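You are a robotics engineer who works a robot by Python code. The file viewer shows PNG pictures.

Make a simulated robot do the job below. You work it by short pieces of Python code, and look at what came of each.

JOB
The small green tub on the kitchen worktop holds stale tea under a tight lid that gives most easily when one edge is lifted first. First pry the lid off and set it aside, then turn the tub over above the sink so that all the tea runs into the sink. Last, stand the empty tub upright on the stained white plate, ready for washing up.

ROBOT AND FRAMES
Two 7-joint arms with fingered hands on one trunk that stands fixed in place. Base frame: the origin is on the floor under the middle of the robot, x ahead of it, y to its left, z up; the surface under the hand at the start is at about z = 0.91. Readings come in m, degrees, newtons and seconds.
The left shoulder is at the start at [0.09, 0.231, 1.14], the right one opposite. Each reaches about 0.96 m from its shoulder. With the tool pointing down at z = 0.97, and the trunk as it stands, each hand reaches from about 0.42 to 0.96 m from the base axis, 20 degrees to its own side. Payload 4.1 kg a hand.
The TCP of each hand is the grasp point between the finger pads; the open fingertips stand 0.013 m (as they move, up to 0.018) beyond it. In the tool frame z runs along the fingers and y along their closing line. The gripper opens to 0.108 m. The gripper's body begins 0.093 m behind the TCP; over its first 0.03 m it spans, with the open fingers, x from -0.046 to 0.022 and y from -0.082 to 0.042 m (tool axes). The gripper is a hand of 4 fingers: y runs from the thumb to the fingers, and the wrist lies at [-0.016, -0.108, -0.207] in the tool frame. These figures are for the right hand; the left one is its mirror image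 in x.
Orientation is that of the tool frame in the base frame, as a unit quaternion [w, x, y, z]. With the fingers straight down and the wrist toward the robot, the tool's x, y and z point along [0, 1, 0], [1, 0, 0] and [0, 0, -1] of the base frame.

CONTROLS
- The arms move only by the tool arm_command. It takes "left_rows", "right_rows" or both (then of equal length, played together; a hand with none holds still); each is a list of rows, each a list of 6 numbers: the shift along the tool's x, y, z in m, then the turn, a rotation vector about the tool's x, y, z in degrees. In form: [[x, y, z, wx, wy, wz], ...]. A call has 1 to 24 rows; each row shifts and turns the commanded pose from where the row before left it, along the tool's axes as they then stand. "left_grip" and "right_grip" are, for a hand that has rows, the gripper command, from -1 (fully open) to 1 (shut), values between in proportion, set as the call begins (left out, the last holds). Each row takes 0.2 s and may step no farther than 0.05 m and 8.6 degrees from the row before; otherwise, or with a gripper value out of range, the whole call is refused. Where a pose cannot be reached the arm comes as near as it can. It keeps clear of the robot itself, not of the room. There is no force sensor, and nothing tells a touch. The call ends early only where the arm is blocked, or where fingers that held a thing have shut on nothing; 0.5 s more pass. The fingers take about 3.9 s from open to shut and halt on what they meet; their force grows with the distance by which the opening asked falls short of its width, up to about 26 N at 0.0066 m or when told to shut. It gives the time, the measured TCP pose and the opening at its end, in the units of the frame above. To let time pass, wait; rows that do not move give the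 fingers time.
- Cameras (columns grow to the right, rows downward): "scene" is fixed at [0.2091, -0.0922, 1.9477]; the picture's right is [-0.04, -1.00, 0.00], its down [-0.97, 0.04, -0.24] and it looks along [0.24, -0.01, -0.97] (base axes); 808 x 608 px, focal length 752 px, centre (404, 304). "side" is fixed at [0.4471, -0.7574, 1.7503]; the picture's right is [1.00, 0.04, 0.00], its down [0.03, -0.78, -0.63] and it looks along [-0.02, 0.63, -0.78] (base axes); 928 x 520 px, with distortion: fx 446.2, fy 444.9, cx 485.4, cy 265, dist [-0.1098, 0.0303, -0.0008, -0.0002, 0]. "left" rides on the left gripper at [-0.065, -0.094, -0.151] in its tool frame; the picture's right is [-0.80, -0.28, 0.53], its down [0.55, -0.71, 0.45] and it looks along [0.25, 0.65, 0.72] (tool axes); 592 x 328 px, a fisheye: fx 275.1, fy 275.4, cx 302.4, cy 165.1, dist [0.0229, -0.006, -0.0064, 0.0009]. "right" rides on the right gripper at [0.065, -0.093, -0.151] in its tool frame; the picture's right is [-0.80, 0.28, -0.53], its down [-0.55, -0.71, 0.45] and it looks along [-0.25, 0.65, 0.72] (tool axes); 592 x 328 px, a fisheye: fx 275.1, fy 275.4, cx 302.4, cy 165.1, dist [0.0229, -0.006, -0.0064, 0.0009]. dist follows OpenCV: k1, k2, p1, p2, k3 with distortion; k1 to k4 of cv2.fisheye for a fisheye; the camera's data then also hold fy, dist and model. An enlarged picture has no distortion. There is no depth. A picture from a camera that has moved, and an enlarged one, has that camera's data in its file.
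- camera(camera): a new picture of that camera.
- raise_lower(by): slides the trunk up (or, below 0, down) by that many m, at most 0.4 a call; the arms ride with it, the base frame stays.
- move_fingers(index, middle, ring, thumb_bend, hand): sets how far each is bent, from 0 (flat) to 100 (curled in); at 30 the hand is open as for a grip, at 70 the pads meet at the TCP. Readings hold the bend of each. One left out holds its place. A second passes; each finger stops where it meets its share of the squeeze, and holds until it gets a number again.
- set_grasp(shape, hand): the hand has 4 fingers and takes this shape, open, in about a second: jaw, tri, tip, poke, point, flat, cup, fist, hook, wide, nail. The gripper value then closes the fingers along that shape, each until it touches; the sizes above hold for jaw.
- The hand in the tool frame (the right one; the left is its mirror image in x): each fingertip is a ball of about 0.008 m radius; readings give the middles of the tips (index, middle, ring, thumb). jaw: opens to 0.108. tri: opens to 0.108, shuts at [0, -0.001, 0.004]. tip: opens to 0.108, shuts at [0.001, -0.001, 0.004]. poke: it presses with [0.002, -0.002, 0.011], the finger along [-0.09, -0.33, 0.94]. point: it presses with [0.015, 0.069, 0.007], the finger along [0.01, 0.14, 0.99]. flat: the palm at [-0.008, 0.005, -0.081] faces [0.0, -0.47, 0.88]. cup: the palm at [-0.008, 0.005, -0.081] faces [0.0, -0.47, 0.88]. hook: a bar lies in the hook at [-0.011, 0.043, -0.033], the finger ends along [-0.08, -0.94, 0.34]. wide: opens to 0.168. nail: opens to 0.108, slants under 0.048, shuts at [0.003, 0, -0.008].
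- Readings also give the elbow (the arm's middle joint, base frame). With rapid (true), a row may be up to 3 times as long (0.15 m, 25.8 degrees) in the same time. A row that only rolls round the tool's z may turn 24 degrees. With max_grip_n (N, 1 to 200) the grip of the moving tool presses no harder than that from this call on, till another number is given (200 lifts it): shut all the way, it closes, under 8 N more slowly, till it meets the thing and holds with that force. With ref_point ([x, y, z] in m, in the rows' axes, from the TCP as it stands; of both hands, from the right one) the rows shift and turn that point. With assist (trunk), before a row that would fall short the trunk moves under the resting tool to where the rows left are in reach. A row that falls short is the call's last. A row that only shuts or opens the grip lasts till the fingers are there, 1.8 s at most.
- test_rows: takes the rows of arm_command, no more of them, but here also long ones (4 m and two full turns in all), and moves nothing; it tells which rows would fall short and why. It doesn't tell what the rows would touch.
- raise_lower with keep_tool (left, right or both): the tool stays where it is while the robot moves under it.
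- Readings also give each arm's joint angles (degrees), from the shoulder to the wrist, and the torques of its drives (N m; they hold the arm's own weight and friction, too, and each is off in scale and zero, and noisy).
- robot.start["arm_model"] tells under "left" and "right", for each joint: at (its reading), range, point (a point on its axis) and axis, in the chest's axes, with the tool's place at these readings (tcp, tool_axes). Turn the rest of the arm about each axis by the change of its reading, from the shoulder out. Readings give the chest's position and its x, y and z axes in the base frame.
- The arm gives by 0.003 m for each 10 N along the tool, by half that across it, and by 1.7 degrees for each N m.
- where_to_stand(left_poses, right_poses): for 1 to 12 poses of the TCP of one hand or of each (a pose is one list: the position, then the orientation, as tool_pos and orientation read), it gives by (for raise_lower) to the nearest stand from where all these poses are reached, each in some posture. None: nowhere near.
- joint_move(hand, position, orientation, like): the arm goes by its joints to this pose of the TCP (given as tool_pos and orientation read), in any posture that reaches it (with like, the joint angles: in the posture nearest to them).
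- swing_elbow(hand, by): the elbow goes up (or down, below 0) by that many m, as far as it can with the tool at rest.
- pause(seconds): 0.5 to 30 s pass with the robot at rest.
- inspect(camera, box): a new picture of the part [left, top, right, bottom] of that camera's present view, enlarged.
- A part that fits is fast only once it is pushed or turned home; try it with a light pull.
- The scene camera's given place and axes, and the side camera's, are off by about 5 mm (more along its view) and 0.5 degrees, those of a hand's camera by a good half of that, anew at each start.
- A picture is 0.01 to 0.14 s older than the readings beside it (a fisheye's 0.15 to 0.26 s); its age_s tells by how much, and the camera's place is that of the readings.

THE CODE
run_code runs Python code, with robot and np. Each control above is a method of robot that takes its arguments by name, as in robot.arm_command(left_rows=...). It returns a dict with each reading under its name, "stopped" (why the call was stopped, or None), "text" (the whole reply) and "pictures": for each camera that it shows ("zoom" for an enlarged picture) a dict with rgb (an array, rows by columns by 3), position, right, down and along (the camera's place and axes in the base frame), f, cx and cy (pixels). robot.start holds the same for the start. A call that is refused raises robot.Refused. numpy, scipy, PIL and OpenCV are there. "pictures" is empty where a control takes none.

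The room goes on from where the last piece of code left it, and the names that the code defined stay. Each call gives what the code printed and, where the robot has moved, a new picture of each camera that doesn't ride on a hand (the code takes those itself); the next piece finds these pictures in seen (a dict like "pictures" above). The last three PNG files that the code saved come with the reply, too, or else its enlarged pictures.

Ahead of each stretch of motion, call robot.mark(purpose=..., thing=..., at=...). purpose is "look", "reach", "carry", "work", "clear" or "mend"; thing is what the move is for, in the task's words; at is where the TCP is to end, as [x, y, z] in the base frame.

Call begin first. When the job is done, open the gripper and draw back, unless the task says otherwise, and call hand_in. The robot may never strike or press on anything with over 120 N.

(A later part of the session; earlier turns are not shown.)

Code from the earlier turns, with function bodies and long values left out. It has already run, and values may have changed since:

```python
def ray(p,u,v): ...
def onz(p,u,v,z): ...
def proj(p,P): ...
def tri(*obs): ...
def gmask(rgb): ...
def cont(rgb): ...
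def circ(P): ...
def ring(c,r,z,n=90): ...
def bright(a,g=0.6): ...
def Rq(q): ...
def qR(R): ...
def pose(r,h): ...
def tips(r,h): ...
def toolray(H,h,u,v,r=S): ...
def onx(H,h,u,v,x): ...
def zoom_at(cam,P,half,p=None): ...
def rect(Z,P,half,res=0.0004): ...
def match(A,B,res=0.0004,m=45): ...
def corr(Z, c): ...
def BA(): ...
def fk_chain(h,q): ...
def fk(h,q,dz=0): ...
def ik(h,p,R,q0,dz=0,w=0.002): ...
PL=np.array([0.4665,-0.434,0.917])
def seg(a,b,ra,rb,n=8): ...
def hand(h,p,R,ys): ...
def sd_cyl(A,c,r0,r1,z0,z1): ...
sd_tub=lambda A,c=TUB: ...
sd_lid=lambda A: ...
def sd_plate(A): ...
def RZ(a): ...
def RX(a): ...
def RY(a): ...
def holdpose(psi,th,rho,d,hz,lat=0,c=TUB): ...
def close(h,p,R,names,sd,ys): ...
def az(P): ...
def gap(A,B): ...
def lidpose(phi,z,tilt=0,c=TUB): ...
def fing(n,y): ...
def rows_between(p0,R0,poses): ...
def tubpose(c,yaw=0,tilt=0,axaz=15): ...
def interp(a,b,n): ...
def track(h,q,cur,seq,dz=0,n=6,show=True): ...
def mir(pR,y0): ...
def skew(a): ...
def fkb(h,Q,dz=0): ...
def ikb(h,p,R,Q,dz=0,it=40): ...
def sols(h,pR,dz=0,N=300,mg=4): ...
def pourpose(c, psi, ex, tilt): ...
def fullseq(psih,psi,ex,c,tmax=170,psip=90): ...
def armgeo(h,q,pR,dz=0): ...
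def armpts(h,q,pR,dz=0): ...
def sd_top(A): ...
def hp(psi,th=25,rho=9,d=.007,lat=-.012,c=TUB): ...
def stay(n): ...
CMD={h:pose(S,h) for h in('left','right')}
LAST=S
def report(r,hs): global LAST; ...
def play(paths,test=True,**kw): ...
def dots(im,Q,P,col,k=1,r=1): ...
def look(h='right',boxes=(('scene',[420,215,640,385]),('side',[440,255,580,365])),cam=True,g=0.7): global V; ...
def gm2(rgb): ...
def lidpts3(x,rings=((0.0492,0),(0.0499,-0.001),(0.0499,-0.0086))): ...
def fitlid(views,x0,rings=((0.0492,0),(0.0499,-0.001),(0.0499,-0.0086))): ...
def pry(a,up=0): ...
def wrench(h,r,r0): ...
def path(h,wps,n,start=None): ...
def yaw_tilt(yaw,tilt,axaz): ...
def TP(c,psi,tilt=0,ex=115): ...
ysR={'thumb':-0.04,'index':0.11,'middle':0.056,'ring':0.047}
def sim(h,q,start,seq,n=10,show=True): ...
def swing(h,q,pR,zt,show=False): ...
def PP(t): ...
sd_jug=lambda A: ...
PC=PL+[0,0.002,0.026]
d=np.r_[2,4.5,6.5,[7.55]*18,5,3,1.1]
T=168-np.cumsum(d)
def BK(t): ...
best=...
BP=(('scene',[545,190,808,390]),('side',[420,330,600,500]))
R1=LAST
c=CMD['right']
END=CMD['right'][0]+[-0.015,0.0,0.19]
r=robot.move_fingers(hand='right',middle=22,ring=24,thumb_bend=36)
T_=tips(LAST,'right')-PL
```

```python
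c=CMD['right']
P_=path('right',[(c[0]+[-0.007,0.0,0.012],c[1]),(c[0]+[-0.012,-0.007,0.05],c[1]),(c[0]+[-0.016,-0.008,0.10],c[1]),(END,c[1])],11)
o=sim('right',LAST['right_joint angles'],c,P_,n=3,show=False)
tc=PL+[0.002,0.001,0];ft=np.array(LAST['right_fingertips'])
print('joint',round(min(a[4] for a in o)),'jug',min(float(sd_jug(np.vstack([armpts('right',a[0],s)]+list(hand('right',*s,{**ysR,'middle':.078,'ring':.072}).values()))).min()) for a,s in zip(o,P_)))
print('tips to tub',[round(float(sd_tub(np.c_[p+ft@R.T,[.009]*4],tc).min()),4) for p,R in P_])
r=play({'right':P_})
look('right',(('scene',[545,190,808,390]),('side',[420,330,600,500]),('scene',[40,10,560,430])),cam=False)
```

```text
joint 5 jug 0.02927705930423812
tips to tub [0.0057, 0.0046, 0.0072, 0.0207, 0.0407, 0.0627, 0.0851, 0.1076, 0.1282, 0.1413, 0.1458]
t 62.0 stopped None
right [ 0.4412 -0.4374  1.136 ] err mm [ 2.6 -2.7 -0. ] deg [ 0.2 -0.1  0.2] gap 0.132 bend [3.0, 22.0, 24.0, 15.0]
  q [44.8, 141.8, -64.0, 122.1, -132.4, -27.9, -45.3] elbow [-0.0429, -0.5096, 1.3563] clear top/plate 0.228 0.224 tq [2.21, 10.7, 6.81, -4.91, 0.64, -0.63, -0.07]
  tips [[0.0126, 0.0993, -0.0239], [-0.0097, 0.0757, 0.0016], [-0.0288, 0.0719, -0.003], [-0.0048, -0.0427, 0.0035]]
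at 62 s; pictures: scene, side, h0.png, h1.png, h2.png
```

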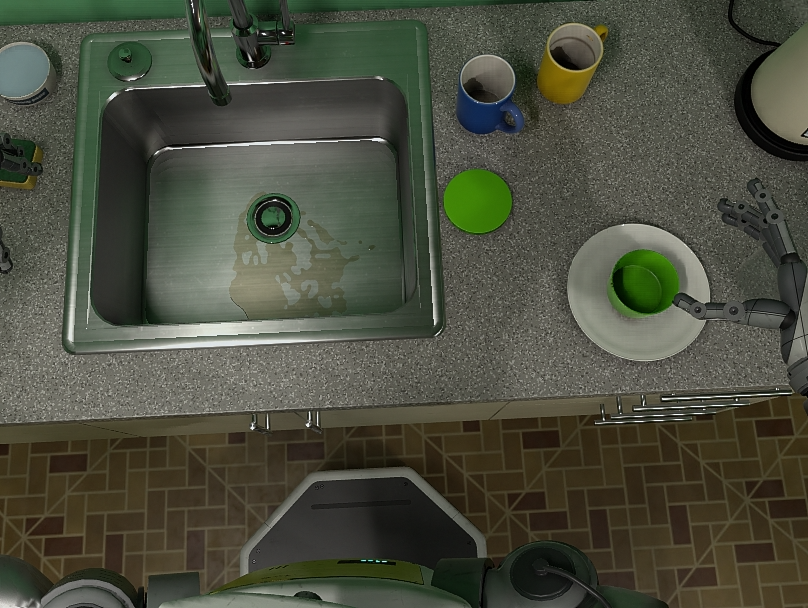

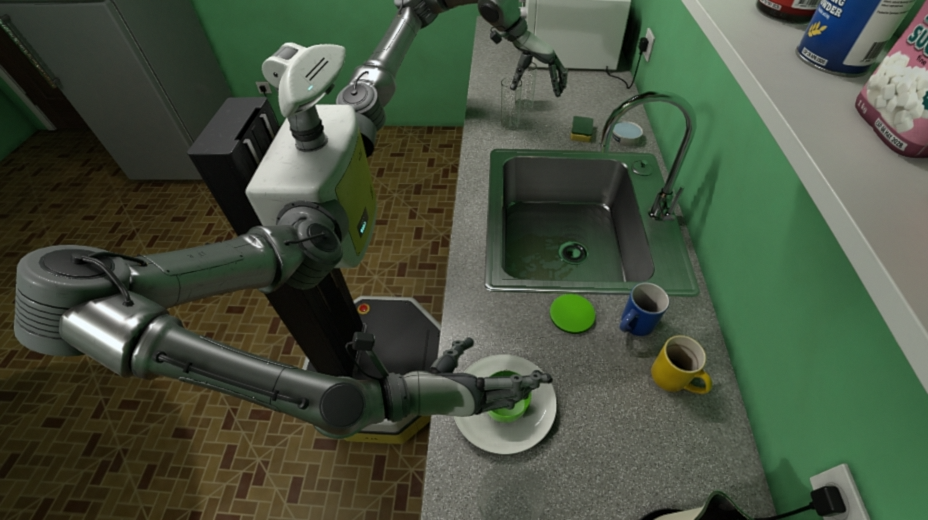

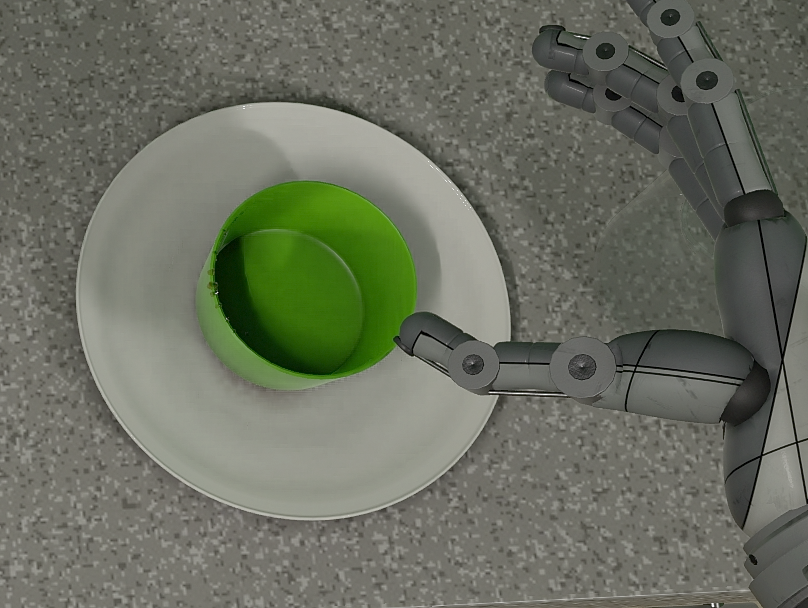

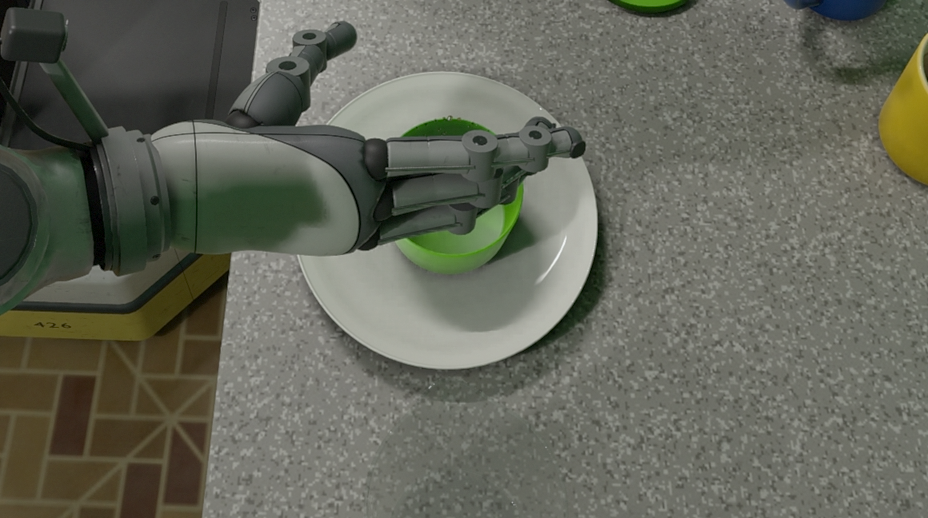

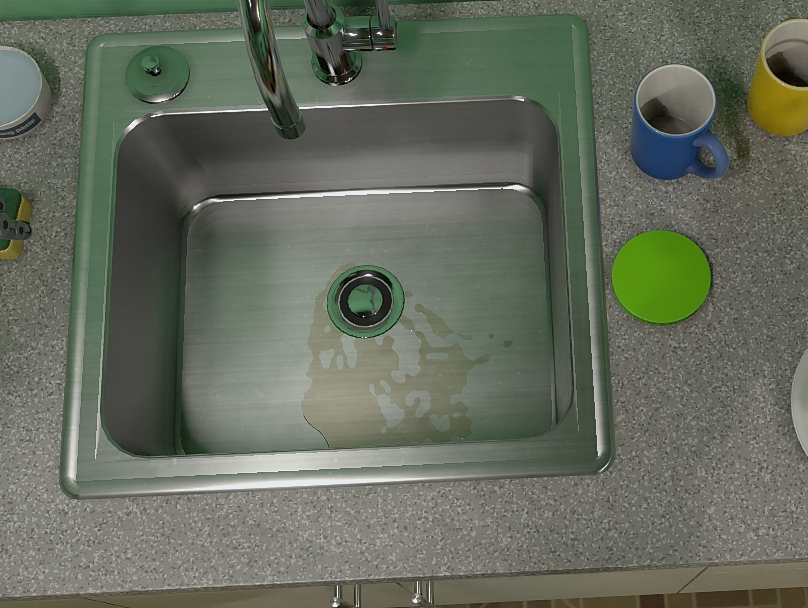

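Request:
hand_in()

```text
Handed in.
```

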